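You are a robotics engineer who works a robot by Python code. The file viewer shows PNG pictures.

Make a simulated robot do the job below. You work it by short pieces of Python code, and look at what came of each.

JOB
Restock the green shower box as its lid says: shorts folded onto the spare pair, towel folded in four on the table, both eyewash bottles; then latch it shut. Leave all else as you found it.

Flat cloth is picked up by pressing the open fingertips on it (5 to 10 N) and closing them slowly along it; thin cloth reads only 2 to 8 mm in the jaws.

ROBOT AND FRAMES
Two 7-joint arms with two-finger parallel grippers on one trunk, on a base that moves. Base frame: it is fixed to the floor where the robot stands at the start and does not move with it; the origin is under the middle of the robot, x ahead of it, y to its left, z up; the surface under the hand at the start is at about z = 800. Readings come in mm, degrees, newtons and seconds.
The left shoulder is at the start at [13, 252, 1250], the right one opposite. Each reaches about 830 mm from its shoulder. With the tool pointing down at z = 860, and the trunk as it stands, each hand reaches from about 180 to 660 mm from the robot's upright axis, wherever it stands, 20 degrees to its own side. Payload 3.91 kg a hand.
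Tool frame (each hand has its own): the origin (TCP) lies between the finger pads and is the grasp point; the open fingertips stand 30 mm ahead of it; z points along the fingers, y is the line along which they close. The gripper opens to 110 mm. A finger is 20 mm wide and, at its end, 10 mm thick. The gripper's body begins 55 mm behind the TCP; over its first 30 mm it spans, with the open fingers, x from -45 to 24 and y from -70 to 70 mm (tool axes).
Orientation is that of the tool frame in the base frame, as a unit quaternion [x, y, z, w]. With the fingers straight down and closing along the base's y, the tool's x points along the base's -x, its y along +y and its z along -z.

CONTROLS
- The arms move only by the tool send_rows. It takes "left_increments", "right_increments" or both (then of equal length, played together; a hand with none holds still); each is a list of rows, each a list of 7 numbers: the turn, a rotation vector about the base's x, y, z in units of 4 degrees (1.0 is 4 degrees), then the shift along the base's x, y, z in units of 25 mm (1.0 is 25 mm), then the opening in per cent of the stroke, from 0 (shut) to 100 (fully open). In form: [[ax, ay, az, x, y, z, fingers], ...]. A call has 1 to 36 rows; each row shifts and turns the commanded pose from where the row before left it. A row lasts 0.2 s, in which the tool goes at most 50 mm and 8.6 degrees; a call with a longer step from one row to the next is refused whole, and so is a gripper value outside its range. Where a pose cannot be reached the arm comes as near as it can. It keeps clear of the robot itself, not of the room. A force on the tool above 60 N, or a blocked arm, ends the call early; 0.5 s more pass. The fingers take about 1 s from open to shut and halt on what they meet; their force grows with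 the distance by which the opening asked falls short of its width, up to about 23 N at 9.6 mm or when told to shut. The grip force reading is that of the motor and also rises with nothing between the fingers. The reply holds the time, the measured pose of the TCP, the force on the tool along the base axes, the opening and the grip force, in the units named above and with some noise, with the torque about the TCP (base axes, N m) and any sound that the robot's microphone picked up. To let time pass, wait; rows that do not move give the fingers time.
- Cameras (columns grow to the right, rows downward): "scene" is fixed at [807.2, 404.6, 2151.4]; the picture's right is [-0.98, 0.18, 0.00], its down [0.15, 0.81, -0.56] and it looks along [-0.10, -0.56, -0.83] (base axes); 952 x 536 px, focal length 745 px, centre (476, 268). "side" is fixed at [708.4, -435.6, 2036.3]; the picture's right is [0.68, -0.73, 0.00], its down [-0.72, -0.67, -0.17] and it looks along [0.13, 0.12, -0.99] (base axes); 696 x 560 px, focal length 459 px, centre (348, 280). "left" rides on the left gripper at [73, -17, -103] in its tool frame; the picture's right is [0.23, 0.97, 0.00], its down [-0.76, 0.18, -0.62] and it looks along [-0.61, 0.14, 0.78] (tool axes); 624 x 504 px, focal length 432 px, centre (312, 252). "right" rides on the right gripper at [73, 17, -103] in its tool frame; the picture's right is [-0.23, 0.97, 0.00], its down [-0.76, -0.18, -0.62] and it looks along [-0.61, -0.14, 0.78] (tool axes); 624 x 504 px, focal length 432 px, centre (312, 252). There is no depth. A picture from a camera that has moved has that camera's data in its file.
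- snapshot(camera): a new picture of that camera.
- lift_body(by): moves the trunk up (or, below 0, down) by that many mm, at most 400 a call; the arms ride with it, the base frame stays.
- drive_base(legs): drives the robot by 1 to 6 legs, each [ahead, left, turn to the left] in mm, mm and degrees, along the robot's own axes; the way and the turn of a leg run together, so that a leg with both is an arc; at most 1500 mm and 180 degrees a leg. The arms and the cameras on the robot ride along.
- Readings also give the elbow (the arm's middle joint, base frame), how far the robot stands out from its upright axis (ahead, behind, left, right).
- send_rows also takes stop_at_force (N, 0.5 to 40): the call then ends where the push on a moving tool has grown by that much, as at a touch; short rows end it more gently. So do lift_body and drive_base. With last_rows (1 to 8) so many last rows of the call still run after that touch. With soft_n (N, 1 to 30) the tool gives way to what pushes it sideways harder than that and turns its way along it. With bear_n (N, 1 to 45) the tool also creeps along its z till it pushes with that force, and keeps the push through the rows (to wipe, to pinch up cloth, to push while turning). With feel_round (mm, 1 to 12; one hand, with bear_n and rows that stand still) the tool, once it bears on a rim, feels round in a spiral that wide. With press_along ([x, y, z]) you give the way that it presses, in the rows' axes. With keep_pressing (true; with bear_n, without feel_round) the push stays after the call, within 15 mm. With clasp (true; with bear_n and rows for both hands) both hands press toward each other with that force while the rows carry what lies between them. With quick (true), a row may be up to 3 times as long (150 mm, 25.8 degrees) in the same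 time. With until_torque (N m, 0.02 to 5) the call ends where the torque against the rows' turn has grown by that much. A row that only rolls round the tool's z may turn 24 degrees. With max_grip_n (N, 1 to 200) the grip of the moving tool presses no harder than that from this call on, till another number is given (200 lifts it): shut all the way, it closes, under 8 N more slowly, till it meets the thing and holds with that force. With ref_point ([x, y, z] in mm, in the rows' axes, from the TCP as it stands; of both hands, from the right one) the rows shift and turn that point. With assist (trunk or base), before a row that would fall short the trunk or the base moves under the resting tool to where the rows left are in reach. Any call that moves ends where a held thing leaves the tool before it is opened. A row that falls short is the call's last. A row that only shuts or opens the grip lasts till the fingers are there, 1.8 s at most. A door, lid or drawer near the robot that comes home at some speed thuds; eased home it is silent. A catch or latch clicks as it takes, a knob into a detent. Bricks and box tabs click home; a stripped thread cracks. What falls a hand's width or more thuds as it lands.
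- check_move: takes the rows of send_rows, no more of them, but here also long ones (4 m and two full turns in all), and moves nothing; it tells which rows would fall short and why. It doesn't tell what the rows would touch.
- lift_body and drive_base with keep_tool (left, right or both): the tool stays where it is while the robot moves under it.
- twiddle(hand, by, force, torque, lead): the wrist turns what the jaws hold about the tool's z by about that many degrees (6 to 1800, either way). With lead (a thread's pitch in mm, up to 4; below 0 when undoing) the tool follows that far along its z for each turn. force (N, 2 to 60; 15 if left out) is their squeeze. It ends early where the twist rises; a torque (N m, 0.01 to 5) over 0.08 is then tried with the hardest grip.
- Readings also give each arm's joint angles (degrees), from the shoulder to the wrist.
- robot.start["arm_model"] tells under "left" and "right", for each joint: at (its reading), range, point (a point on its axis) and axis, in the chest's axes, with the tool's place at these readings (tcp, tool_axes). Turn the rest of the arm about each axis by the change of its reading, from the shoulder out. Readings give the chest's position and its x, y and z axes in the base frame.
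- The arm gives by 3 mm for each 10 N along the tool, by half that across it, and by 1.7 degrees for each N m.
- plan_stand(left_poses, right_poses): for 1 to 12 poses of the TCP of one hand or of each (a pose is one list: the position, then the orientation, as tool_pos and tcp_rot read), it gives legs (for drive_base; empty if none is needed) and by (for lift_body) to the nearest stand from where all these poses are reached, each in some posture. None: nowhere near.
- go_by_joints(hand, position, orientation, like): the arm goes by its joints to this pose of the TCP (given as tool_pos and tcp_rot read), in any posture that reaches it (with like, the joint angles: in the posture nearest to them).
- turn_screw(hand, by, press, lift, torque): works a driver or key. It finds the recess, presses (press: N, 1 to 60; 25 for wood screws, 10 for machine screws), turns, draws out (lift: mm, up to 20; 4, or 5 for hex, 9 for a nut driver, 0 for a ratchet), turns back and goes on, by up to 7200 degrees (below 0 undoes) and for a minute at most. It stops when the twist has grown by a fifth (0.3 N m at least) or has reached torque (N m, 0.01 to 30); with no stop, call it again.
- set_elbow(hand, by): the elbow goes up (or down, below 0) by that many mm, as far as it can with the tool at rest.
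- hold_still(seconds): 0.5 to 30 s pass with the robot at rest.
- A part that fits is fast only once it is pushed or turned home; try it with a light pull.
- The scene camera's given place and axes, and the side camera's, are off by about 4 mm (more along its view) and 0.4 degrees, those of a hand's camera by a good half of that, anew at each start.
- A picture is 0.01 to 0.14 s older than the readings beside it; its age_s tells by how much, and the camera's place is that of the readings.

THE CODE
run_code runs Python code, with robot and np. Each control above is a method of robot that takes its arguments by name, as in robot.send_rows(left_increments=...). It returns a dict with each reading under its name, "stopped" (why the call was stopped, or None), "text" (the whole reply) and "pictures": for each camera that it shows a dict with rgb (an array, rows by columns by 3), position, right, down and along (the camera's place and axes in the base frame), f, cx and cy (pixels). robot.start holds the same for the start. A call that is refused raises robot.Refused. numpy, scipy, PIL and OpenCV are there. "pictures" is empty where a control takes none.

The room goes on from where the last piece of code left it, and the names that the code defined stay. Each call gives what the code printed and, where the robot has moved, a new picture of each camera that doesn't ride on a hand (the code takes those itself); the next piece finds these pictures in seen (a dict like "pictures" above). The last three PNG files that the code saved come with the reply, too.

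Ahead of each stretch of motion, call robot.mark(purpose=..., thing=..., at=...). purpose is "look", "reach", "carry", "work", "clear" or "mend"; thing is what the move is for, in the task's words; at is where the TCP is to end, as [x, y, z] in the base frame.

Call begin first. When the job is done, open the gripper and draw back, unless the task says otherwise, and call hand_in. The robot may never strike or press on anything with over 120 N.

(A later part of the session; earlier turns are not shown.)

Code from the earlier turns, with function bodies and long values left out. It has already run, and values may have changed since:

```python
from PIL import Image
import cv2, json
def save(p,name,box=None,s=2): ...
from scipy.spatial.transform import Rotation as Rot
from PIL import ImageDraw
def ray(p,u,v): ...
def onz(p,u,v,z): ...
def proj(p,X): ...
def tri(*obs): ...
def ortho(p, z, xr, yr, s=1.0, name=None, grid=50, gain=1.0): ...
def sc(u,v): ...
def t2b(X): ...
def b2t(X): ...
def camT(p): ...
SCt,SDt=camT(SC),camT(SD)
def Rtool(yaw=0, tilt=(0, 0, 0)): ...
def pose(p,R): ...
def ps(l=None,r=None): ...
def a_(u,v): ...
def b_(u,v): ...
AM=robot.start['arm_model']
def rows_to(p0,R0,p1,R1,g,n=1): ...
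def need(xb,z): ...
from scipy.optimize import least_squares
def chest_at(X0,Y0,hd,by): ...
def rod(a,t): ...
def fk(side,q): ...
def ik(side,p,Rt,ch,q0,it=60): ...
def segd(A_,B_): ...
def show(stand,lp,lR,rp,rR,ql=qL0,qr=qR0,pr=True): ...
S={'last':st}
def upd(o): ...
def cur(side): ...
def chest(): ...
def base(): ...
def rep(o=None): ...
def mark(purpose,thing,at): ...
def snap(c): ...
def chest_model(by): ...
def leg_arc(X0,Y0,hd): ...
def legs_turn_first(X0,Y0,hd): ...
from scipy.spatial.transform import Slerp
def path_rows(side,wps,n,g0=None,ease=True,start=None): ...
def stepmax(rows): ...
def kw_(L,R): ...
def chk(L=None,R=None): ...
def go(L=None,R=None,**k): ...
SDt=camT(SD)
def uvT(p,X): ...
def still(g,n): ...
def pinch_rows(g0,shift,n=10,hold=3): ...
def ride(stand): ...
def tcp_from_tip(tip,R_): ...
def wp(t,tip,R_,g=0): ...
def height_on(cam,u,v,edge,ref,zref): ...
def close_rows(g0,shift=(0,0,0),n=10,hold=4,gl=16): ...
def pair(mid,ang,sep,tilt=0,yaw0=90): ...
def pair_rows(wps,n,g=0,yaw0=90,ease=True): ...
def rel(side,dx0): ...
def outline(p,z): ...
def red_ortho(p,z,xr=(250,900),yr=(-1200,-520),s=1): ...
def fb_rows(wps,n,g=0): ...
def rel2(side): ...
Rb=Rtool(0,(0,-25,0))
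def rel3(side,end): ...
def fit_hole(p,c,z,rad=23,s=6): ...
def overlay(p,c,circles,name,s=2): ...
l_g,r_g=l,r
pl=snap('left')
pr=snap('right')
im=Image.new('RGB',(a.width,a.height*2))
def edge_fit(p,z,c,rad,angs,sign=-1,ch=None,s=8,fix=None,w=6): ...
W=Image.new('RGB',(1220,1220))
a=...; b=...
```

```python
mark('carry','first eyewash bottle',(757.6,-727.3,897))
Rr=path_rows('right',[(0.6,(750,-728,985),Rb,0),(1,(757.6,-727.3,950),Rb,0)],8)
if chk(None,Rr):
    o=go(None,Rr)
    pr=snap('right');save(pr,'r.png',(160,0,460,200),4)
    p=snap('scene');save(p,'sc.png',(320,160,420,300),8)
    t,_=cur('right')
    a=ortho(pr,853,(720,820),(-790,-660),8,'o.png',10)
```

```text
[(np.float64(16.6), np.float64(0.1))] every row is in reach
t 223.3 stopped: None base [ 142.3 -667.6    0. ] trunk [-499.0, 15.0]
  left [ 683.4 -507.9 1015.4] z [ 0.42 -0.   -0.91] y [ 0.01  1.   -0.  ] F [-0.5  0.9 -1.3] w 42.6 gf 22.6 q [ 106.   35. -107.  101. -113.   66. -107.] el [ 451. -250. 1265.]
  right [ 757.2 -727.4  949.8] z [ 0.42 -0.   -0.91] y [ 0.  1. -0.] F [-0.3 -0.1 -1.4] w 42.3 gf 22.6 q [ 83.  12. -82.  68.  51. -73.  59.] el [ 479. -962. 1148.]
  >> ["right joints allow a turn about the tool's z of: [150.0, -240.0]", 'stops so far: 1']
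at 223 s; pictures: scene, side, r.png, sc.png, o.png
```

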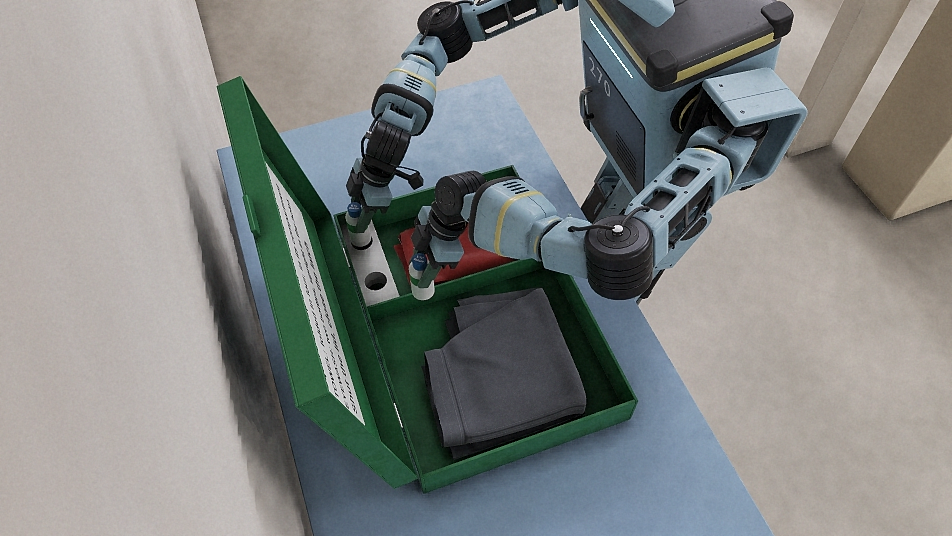

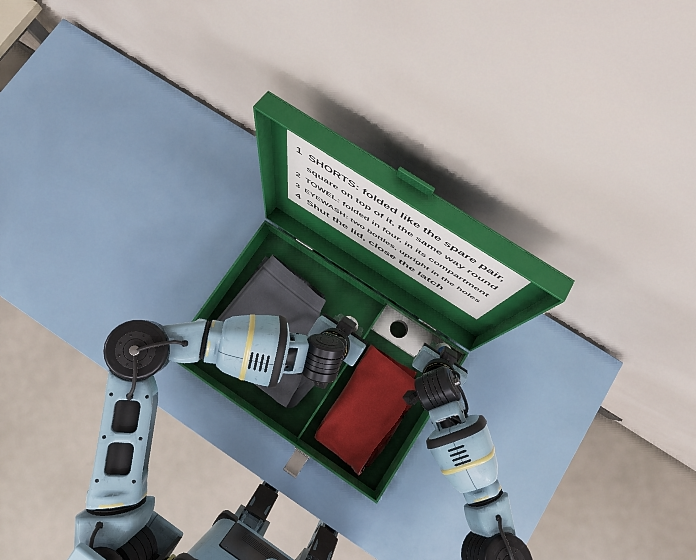

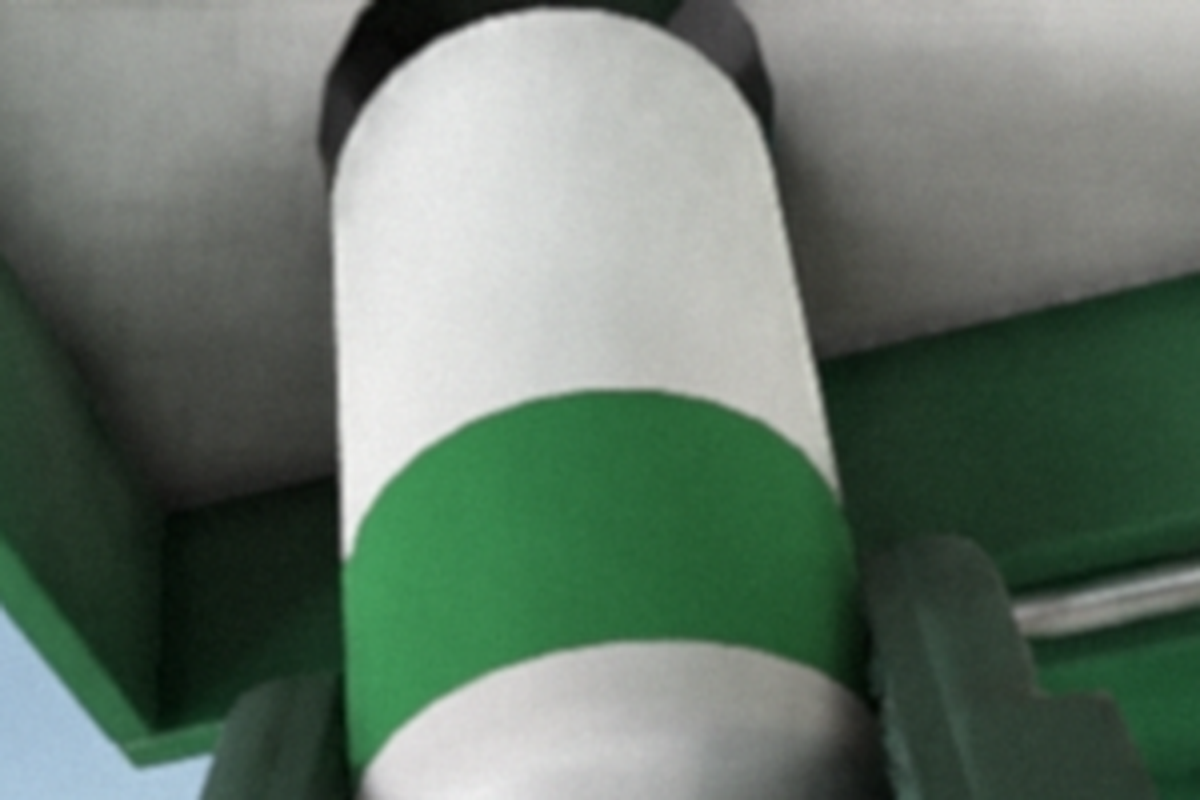

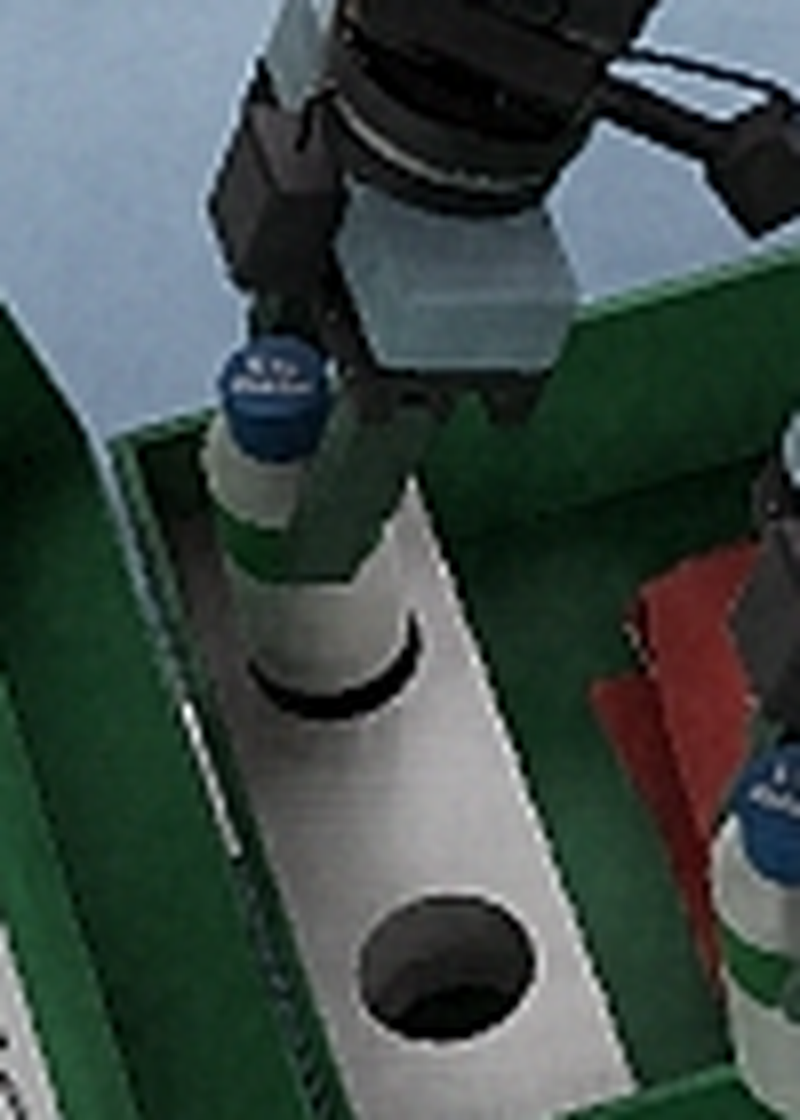

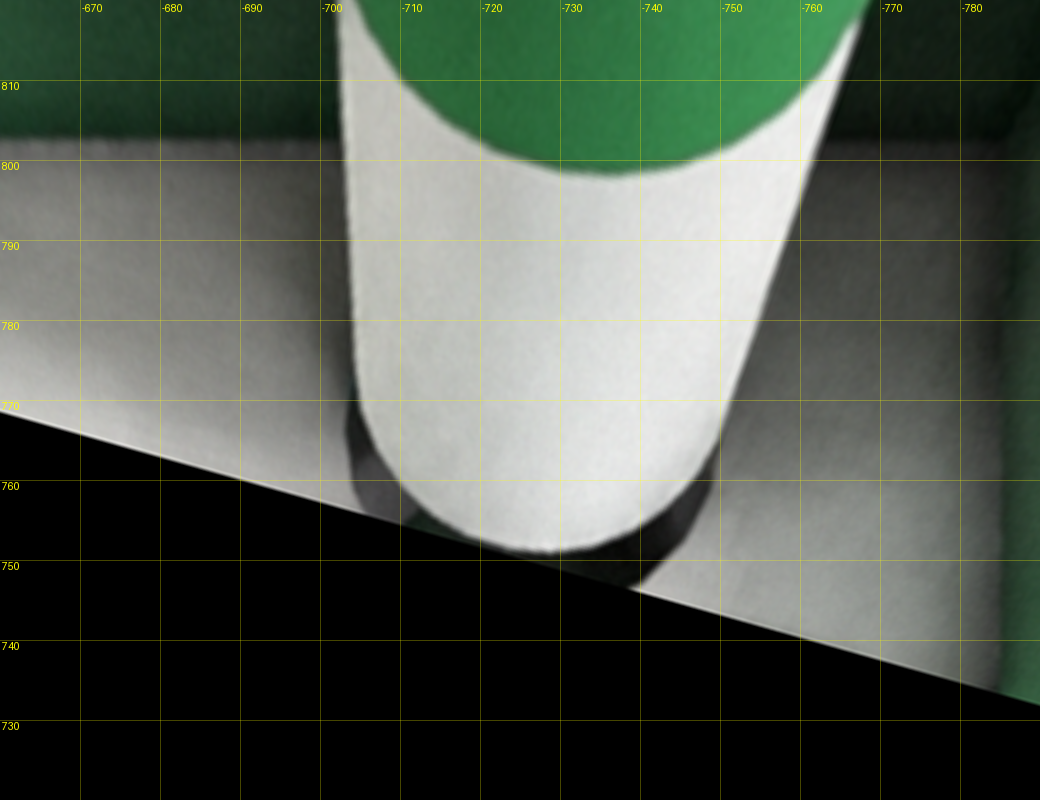

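```python
Rr=path_rows('right',[(1,(757.2,-727.0,890),Rb,0)],12,ease=False)
o=go(None,Rr,stop_at_force=5)
print(b2t(o['right_wrist_torque']) if 'right_wrist_torque' in o else [k for k in o])
pr=snap('right');save(pr,'r.png',s=1.5)
p=snap('scene');save(p,'sc.png',(320,160,420,300),8)
```

```text
t 226.2 stopped: stopped in row 12 (right hand): the force on the tool changed by as much as was asked; the commanded pose now lies on the row's line, as far along as the tool got base [ 142.3 -667.6    0. ] trunk [-499.0, 15.0]
  left [ 683.2 -508.1 1015.2] z [ 0.42 -0.   -0.91] y [0.01 1.   0.  ] F [-0.5  0.8 -1.4] w 42.6 gf 22.9 q [ 106.   35. -107.  101. -113.   66. -107.] el [ 452. -250. 1265.]
  right [ 757.  -727.7  898.1] z [ 0.42  0.   -0.91] y [-0.  1. -0.] F [-0.2 -0.3  0.4] w 42.3 gf 22.7 q [ 79.  11. -85.  63.  49. -67.  59.] el [ 473. -952. 1125.]
  >> ["right joints allow a turn about the tool's z of: [150.0, -240.0]", 'stops so far: 1', "stopped in row 12 (right hand): the force on the tool changed by as much as was asked; the commanded pose now lies on the row's line, as far along as the tool got"]
['stopped', 'text', 'clock', 'left_tool_pos', 'left_tcp_rot', 'left_wrist_force', 'left_moment', 'left_grip_width', 'left_grip_force', 'left_joint angles', 'left_elbow', 'right_tool_pos', 'right_tcp_rot', 'right_wrist_force', 'right_moment', 'right_grip_width', 'right_grip_force', 'right_joint angles', 'right_elbow', "right joints allow a turn about the tool's z of", 'trunk travel left (down, up)', 'robot x, y, heading', 'stands out', 'chest position', 'chest axes', 'stops so far', 'stopped in row 12 (right hand)', 'pictures']
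at 226 s; pictures: scene, side, r.png, sc.png
```

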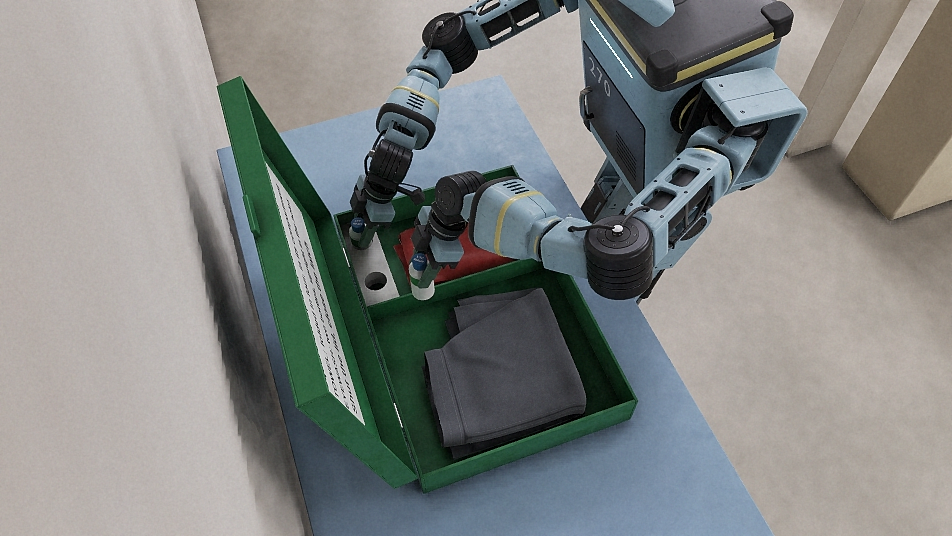

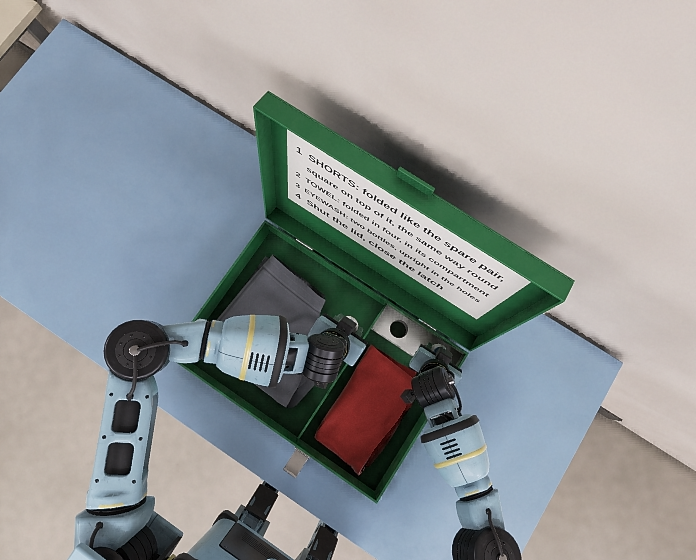

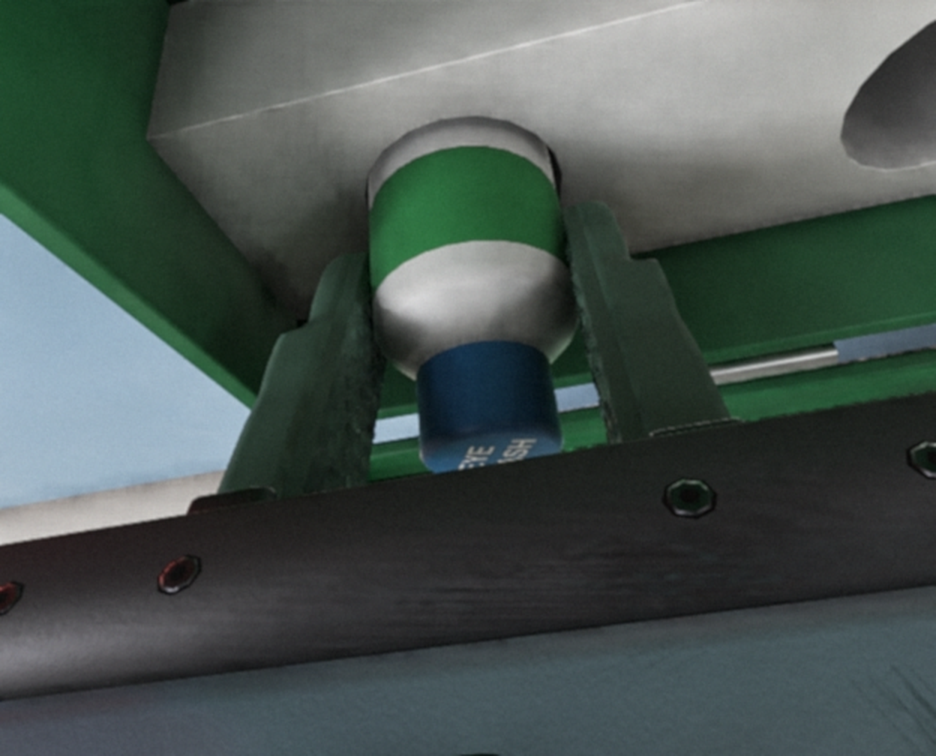

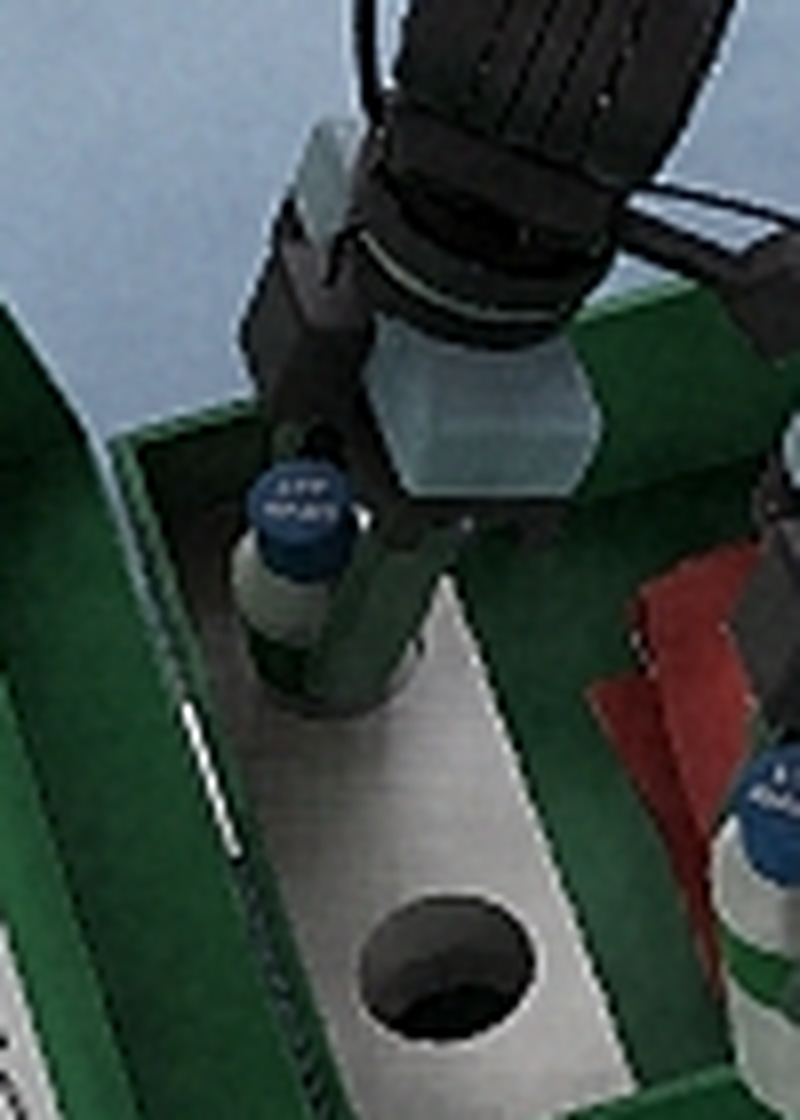

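```python
save(SDt,'a.png',(220,70,340,260),6); save(SDt,'b.png',(440,260,600,380),7); save(SCt,'c.png',(270,360,450,510),6)
print(S['last']['stands out'],chest())
```

```text
[630.0, 280.0, 490.0, 360.0] (array([ 142.88692373, -668.57665008, 1250.5       ]), array([[ 9.82024816e-01, -6.00249533e-04,  1.88569533e-01],
       [ 5.58193183e-04,  9.99994185e-01,  1.05209386e-04],
       [-1.88500000e-01,  0.00000000e+00,  9.82100000e-01]]))
at 226 s; pictures: a.png, b.png, c.png
```

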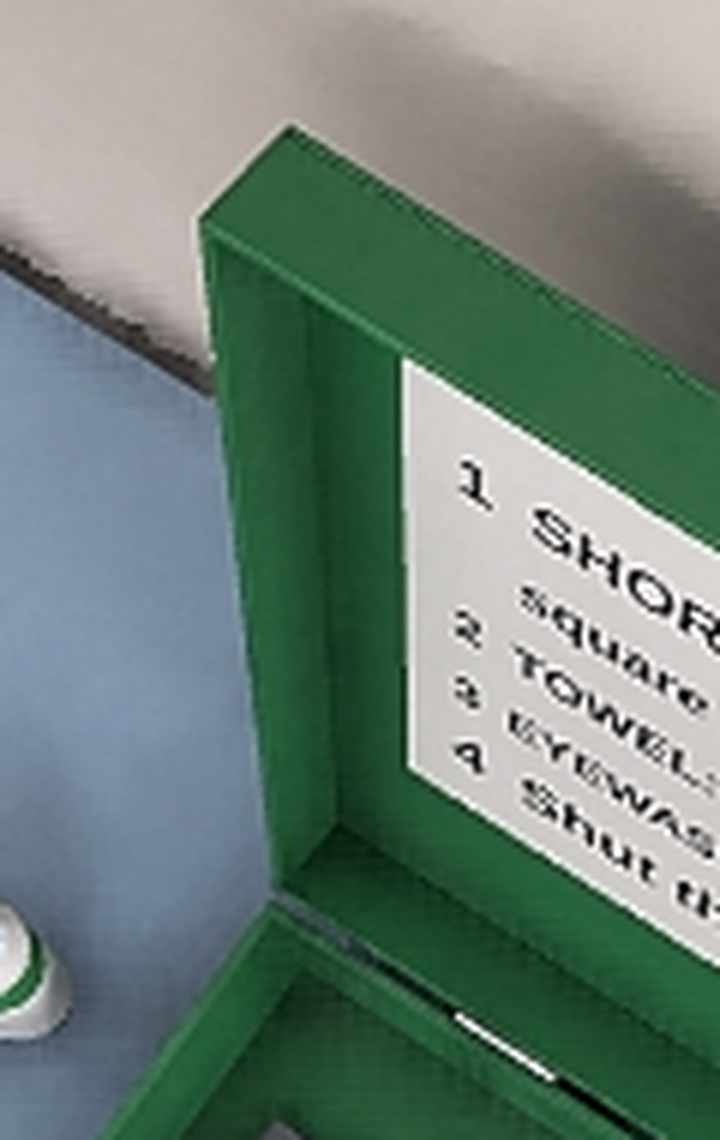

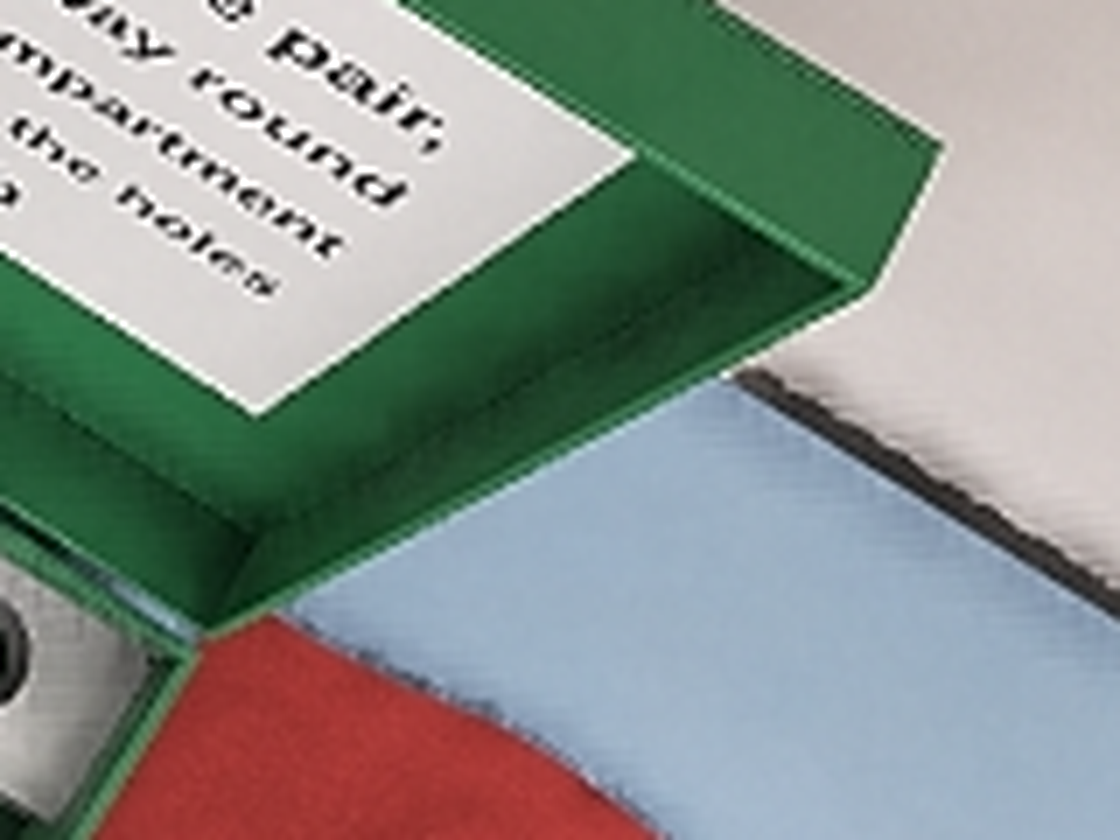

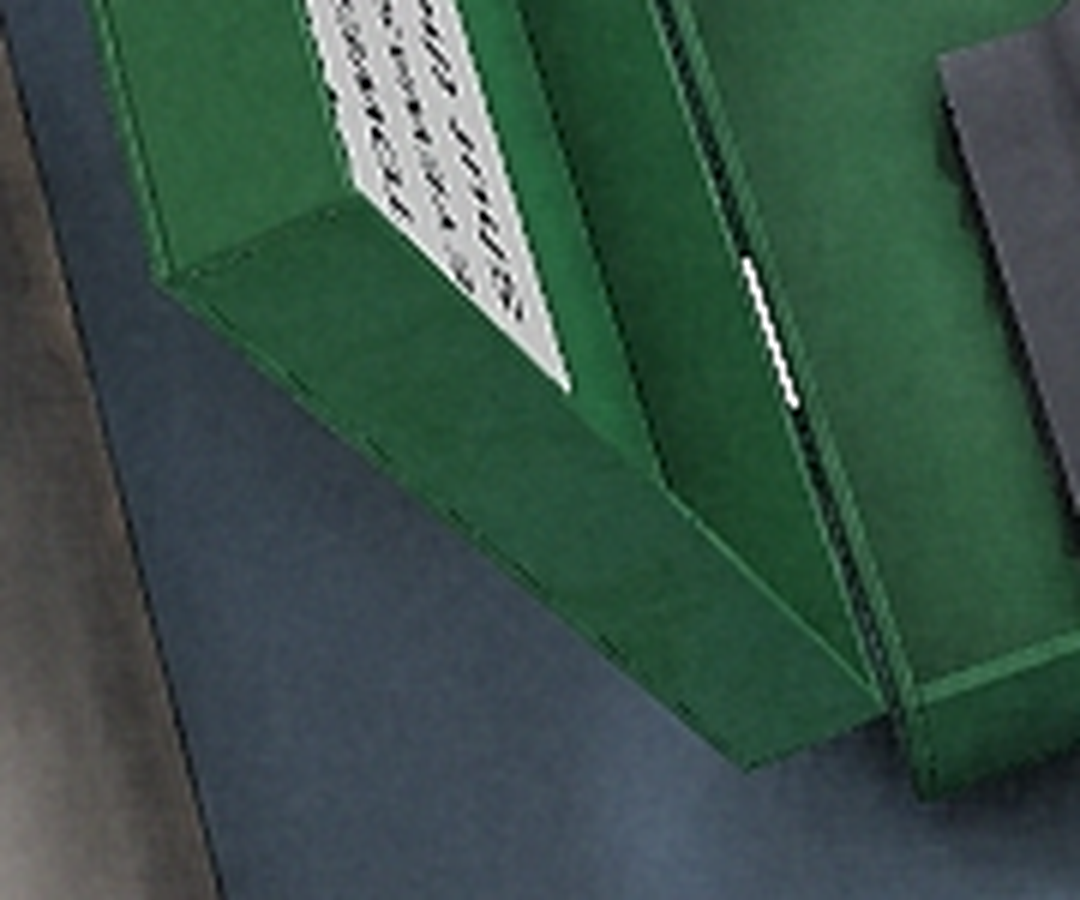

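```python
print(AM['left']['range'],AM['right']['range'])
HG=np.array([808,888.])
def lidpt(th,r,n_):
    t=np.radians(th);u=np.array([-np.cos(t),np.sin(t)]);nn=np.array([np.sin(t),np.cos(t)]);return HG+r*u+n_*nn
def Rside(side,p,y,cam='in',roll=0):
    s=1 if side=='left' else -1
    p_,y_=np.radians(p),np.radians(y)
    z=np.array([np.cos(p_)*np.cos(y_),-s*np.sin(y_),-np.sin(p_)*np.cos(y_)])
    x=np.array([0,s,0.])*(1 if cam=='out' else -1);x-=z*(x@z);x/=np.linalg.norm(x)
    return Rot.from_matrix(np.c_[x,np.cross(z,x),z])*Rot.from_euler('z',s*roll,degrees=True)
qL=np.array(S['last']['left_joint angles']);qR=np.array(S['last']['right_joint angles'])
for cam in('in','out'):
  for r in (330,):
    print(cam,r);ql,qr=qL.copy(),qR.copy()
    for th,p in((102.4,20),(80,30),(60,40),(40,50),(20,58),(0,65)):
        c=lidpt(th,r,20);RL=Rside('left',p,40,cam);RR=Rside('right',p,40,cam)
        ql,qr=show((142,-484,0,0),tcp_from_tip((c[0],-166,c[1]),RL),RL,tcp_from_tip((c[0],-802,c[1]),RR),RR,ql,qr)
```

```text
[[-66.0, 170.0], [-23.0, 147.0], [-147.0, 147.0], [2.0, 144.0], [-164.0, 164.0], [-115.0, 115.0], [-172.0, 172.0]] [[-66.0, 170.0], [-23.0, 147.0], [-147.0, 147.0], [2.0, 144.0], [-164.0, 164.0], [-115.0, 115.0], [-172.0, 172.0]]
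in 330
(142, -484, 0, 0) L [  94.   38.  -68.   41.  -46.   47. -140.] 0 0 el [ 434.  -49. 1230.] | R [ 85.  33. -40.  41. 106. -55.  46.] 0 0 el [ 441. -901. 1199.] gap 504
(142, -484, 0, 0) L [  99.   64.  -80.   84.  -56.   39. -108.] 0 0 el [ 330.   53. 1251.] | R [ 75.  57. -43.  84. 103. -53.  80.] 0 0 el [  345. -1004.  1185.] gap 504
(142, -484, 0, 0) L [102.  79. -84. 106. -61.  41. -93.] 0 0 el [ 247.   89. 1254.] | R [ 65.  75. -41. 106. 109. -50.  93.] 0 0 el [  255. -1052.  1206.] gap 504
(142, -484, 0, 0) L [ 98.  91. -89. 121. -62.  41. -89.] 0 0 el [ 178.  101. 1248.] | R [ 52.  92. -44. 121. 120. -40.  90.] 0 0 el [  178. -1069.  1255.] gap 504
(142, -484, 0, 0) L [ 90.  96. -97. 126. -63.  35. -94.] 0 0 el [ 147.  102. 1246.] | R [ 43.  98. -55. 126. 125. -29.  80.] 0 0 el [  158. -1069.  1277.] gap 504
(142, -484, 0, 0) L [  82.   90. -109.  119.  -58.   25. -106.] 0 0 el [ 181.  101. 1230.] | R [ 36.  90. -63. 119. 122. -26.  75.] 0 0 el [  180. -1069.  1229.] gap 504
out 330
(142, -484, 0, 0) L [ 118.   32. -143.   41. -145.  -44. -171.] 0 0 el [ 439.  -69. 1315.] | R [ 119.   32. -146.   41.   39.   45.    8.] 0 0 el [ 440. -896. 1318.] gap 504
(142, -484, 0, 0) L [ 144.   52. -146.   84. -163.  -29. -156.] 39 5 el [ 329.   20. 1382.] | R [ 142.   54. -146.   84.    8.   28.   29.] 0 0 el [ 328. -994. 1371.] gap 504
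(142, -484, 0, 0) L [ 169.   71. -146.  105. -163.  -39. -129.] 223 38 el [ 222.   77. 1355.] | R [ 153.   73. -146.  106.  -37.   30.   71.] 0 0 el [  243. -1049.  1326.] gap 504
(142, -484, 0, 0) L [  11.  104.  -13.  110. -163.  -45. -127.] 94 42 el [ 183.   93. 1321.] | R [ 156.   92. -146.  121.  -64.   43.   93.] 0 0 el [  178. -1069.  1238.] gap 504
(142, -484, 0, 0) L [  -6.  120.  -22.  126. -163.  -19. -165.] 0 0 el [ 225.   63. 1389.] | R [ 145.  103. -146.  126.  -72.   45.   92.] 0 0 el [  133. -1064.  1191.] gap 504
(142, -484, 0, 0) L [ -35.  112.   -7.  119. -163.  -16. -171.] 0 1 el [ 262.   78. 1313.] | R [ 119.   89. -146.  119.  -57.   25.   74.] 0 0 el [  182. -1069.  1232.] gap 504
at 226 s; pictures: none, as the robot has not moved
```

```python
mark('clear','first eyewash bottle',(728,-765,995))
R1=still(52,2)+path_rows('right',[(0.55,(742,-729,958),Rb,52),(1,(728,-765,995),Rb,52)],7,g0=52)
RRs=Rside('right',20,42,'in');RLs=Rside('left',20,42,'in')
preR=tcp_from_tip((828,-830-183.6,1185),RRs)
mid=Slerp([0,1],Rot.concatenate([Rb,RRs]))
n=16
R2=path_rows('right',[(0.45,(735,-930,1085),mid(0.42),25),(1,preR,RRs,0)],n,g0=52,start=(np.array([728,-765,995.]),Rb))
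L2=path_rows('left',[(0.15,(688,-514,1014),Rb,0),(0.72,(750,-612,985),Rb,0),(1,(756,-615.8,950),Rb,0)],n)
print(preR,np.degrees((RRs*Rb.inv()).magnitude()))
chk(still(0,len(R1))+L2,R1+R2);print(stepmax(R1),stepmax(R2))
```

```text
[  807.05016874 -1033.67391819  1192.62511499] 90.0392609403386
[(np.float64(21.7), np.float64(0.2)), (np.float64(29.1), np.float64(7.4))] every row is in reach
(np.float64(18.9), np.float64(0.1)) (np.float64(29.1), np.float64(7.4))
at 226 s; pictures: scene, side
```

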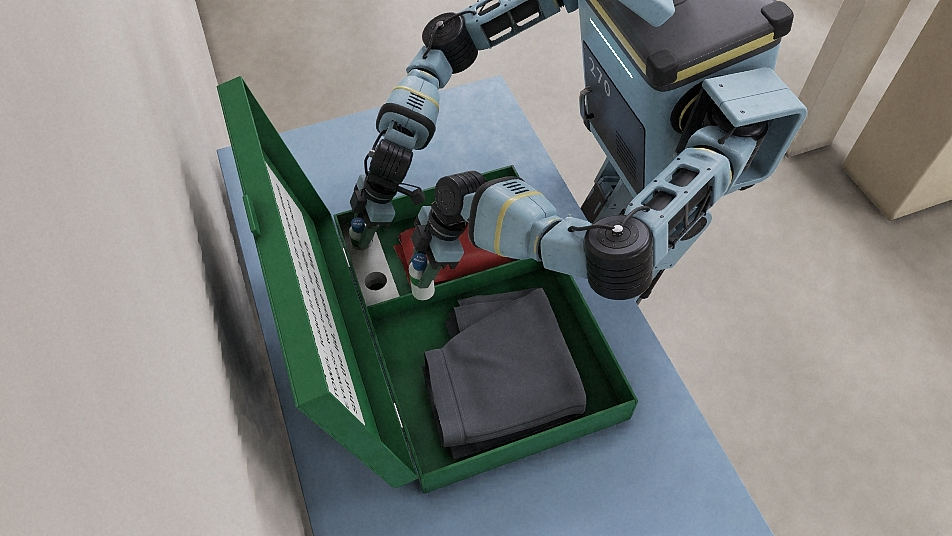

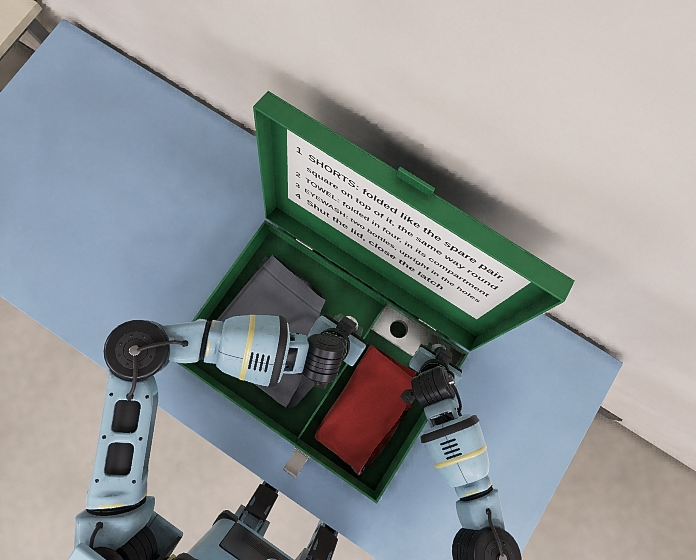

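```python
o=go(None,R1)
if not o['stopped']:
    mark('carry','second eyewash bottle',(756,-615.8,897))
    R2=path_rows('right',[(0.45,(735,-930,1085),mid(0.42),25),(1,preR,RRs,0)],n,g0=52)
    L2=path_rows('left',[(0.15,(688,-514,1014),Rb,0),(0.72,(750,-612,985),Rb,0),(1,(756,-615.8,950),Rb,0)],n)
    o=go(L2,R2)
pl=snap('left');pr=snap('right');save(pr,'r.png',s=1.5)
p=snap('scene');save(p,'sc.png',(330,190,430,320),8)
a=ortho(pl,853,(720,820),(-680,-550),8,'o.png',10);print(pl['position'])
```

```text
t 228.8 stopped: None base [ 142.3 -667.6    0. ] trunk [-499.0, 15.0]
  left [ 683.3 -507.9 1015.4] z [ 0.42 -0.   -0.91] y [ 0.01  1.   -0.  ] F [-0.5  0.8 -1.5] w 42.6 gf 22.9 q [ 106.   35. -107.  101. -113.   66. -107.] el [ 452. -250. 1265.]
  right [ 728.3 -765.   995.1] z [ 0.42  0.   -0.91] y [0.   1.   0.01] F [-0.5 -0.   0. ] w 57.4 gf 0.0 q [ 85.  22. -80.  84.  54. -80.  62.] el [  471. -1019.  1165.]
  >> ["right joints allow a turn about the tool's z of: [160.0, -240.0]", 'stops so far: 1']
t 232.4 stopped: None base [ 142.3 -667.6    0. ] trunk [-499.0, 15.0]
  left [ 756.1 -616.1  950.2] z [ 0.42 -0.   -0.91] y [0.01 1.   0.  ] F [-0.6  0.8 -1.3] w 42.6 gf 23.6 q [  97.   11. -106.   68. -112.   61. -113.] el [ 494. -384. 1213.]
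  right [  807.8 -1033.3  1193.1] z [ 0.7   0.67 -0.26] y [0.34 0.   0.94] F [-0.6 -0.3 -0.2] w 0.0 gf 18.7 q [ 74.  50. -40.  68. 113. -50.  53.] el [  376. -1163.  1161.]
  >> ["left joints allow a turn about the tool's z of: [60.0, -310.0]", "right joints allow a turn about the tool's z of: [140.0, -220.0]", 'stops so far: 1']
[ 646.18253975 -633.02355037 1014.1       ]
at 232 s; pictures: scene, side, r.png, sc.png, o.png
```

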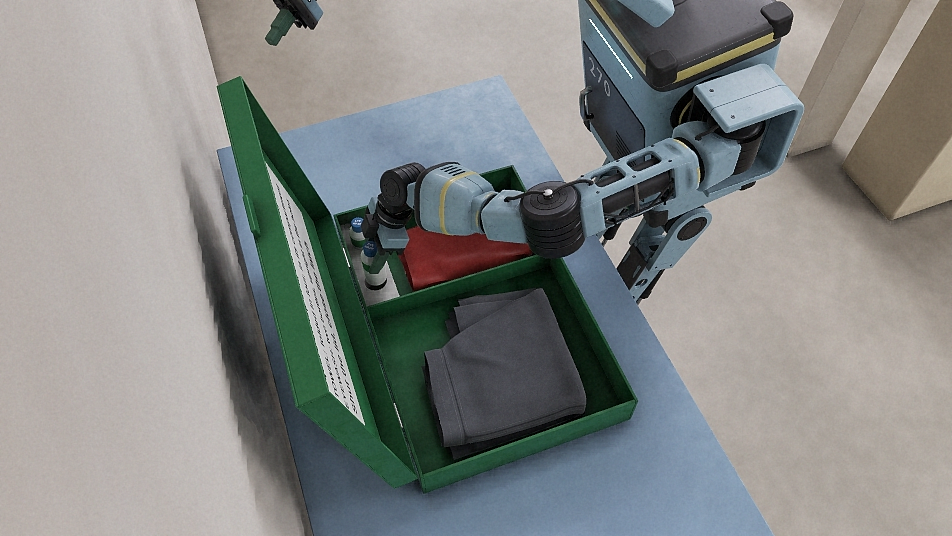

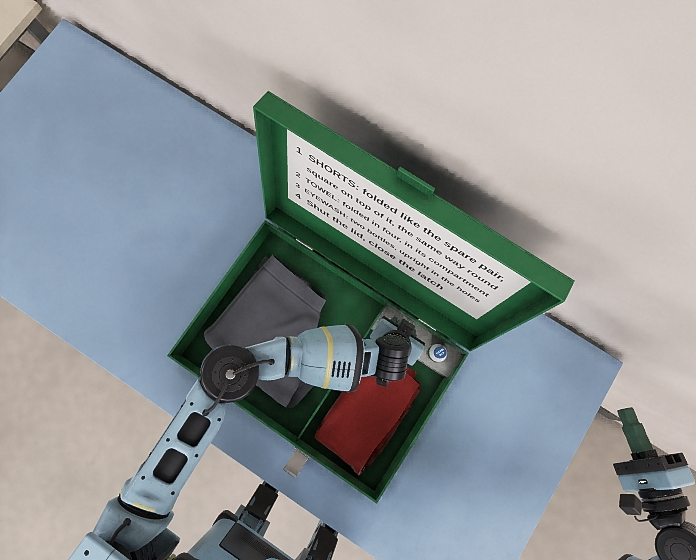

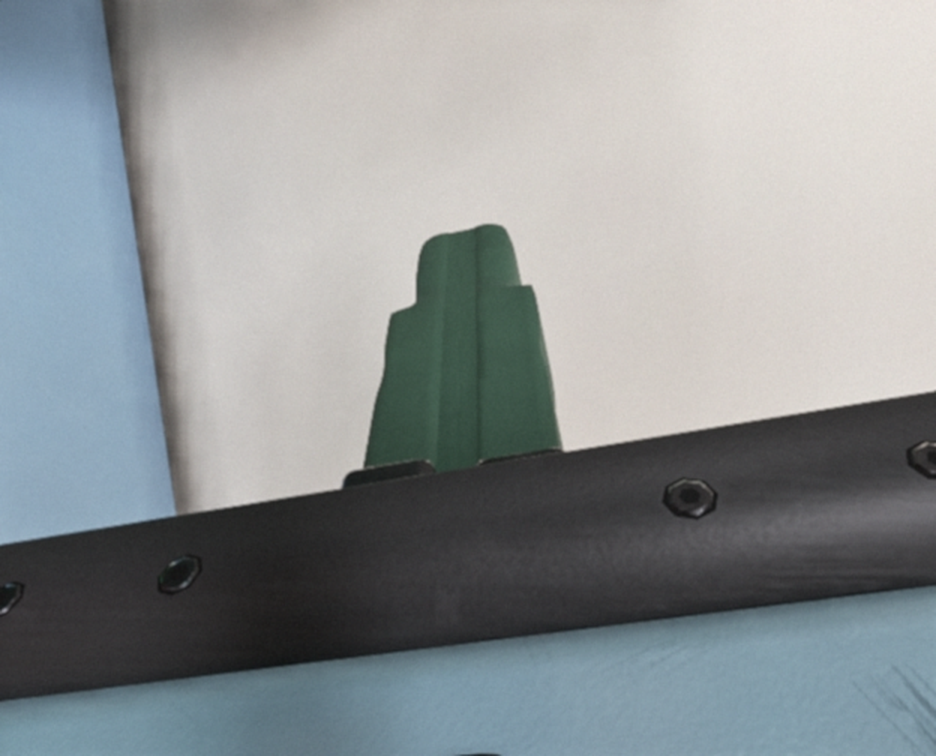

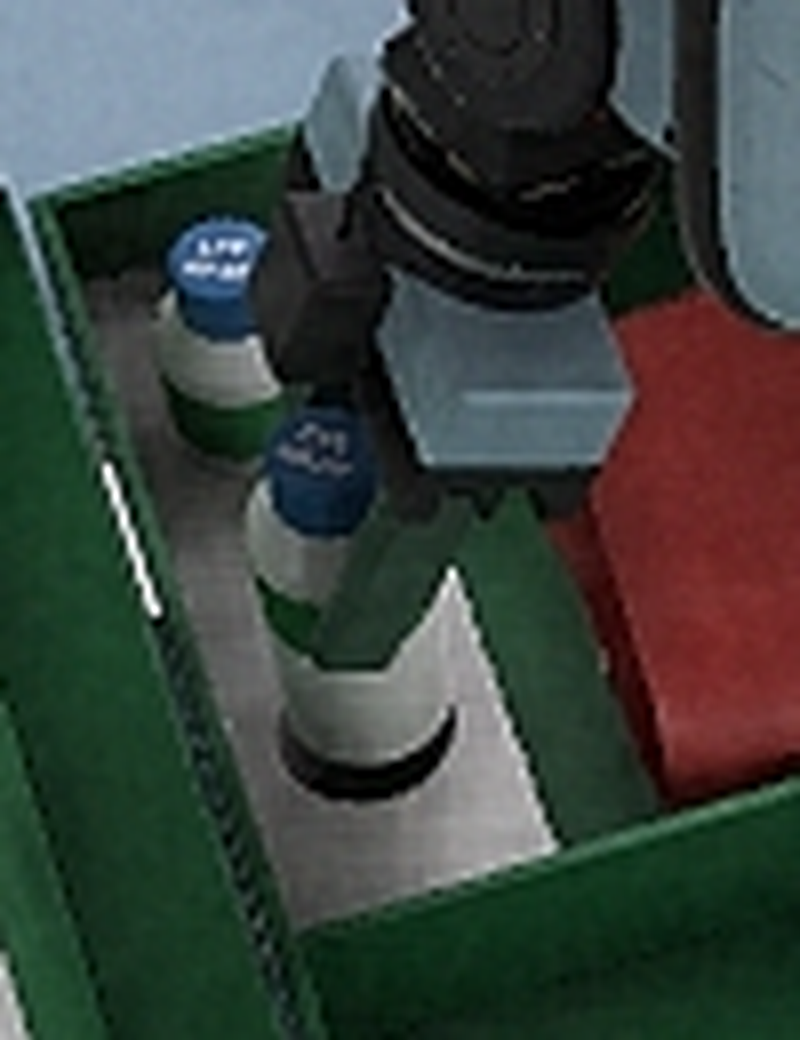

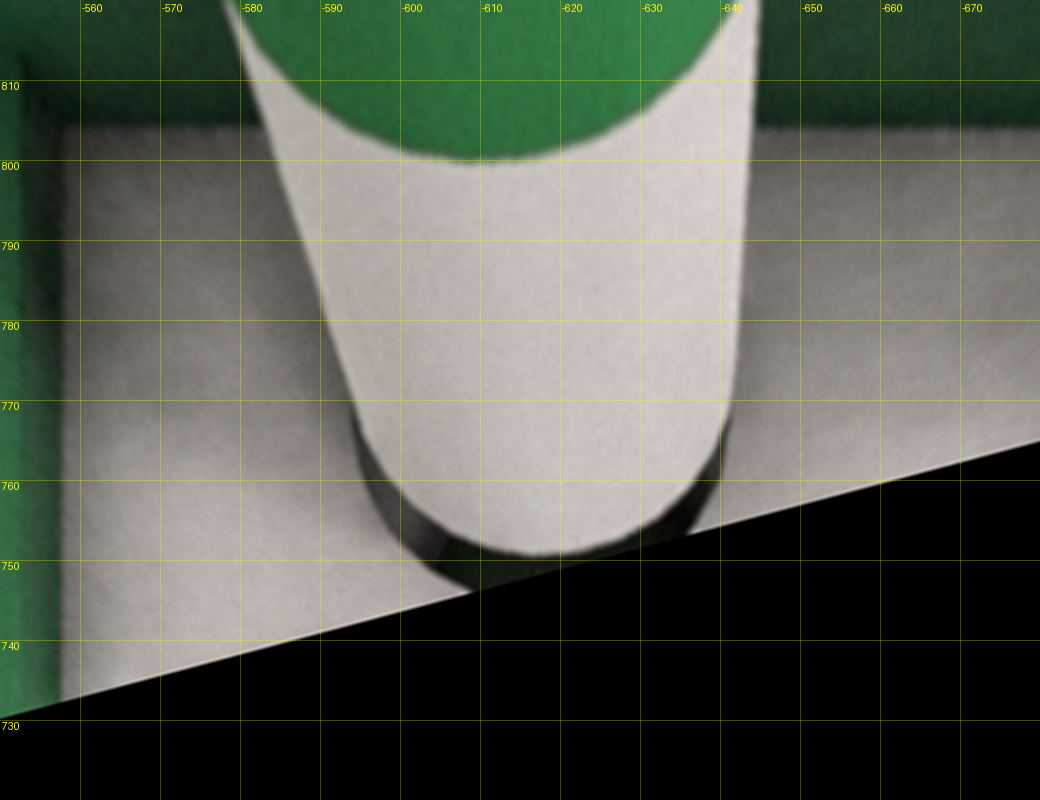

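```python
L1=path_rows('left',[(0.15,(756.2,-615.5,941),Rb,0),(1,(756.2,-615.5,888),Rb,0)],12,ease=False)
o=go(L1,None,stop_at_force=5)
pl=snap('left');save(pl,'l.png',s=1.5)
p=snap('scene');save(p,'sc.png',(330,190,430,320),8)
```

```text
t 235.2 stopped: stopped in row 11 (left hand): the force on the tool changed by as much as was asked; the commanded pose now lies on the row's line, as far along as the tool got base [ 142.3 -667.6    0. ] trunk [-499.0, 15.0]
  left [ 757.6 -614.7  901. ] z [ 0.43  0.   -0.9 ] y [-0.  1.  0.] F [ 2.5  0.7 -1.6] w 42.6 gf 22.9 q [  92.    9. -108.   63. -115.   56. -112.] el [ 490. -394. 1184.]
  right [  807.6 -1033.3  1192.4] z [ 0.7   0.67 -0.26] y [0.34 0.   0.94] F [-0.8 -0.4 -0.1] w 0.0 gf 18.4 q [ 73.  50. -40.  68. 113. -50.  53.] el [  376. -1163.  1161.]
  >> ["left joints allow a turn about the tool's z of: [60.0, -310.0]", 'stops so far: 1', "stopped in row 11 (left hand): the force on the tool changed by as much as was asked; the commanded pose now lies on the row's line, as far along as the tool got"]
at 235 s; pictures: scene, side, l.png, sc.png
```

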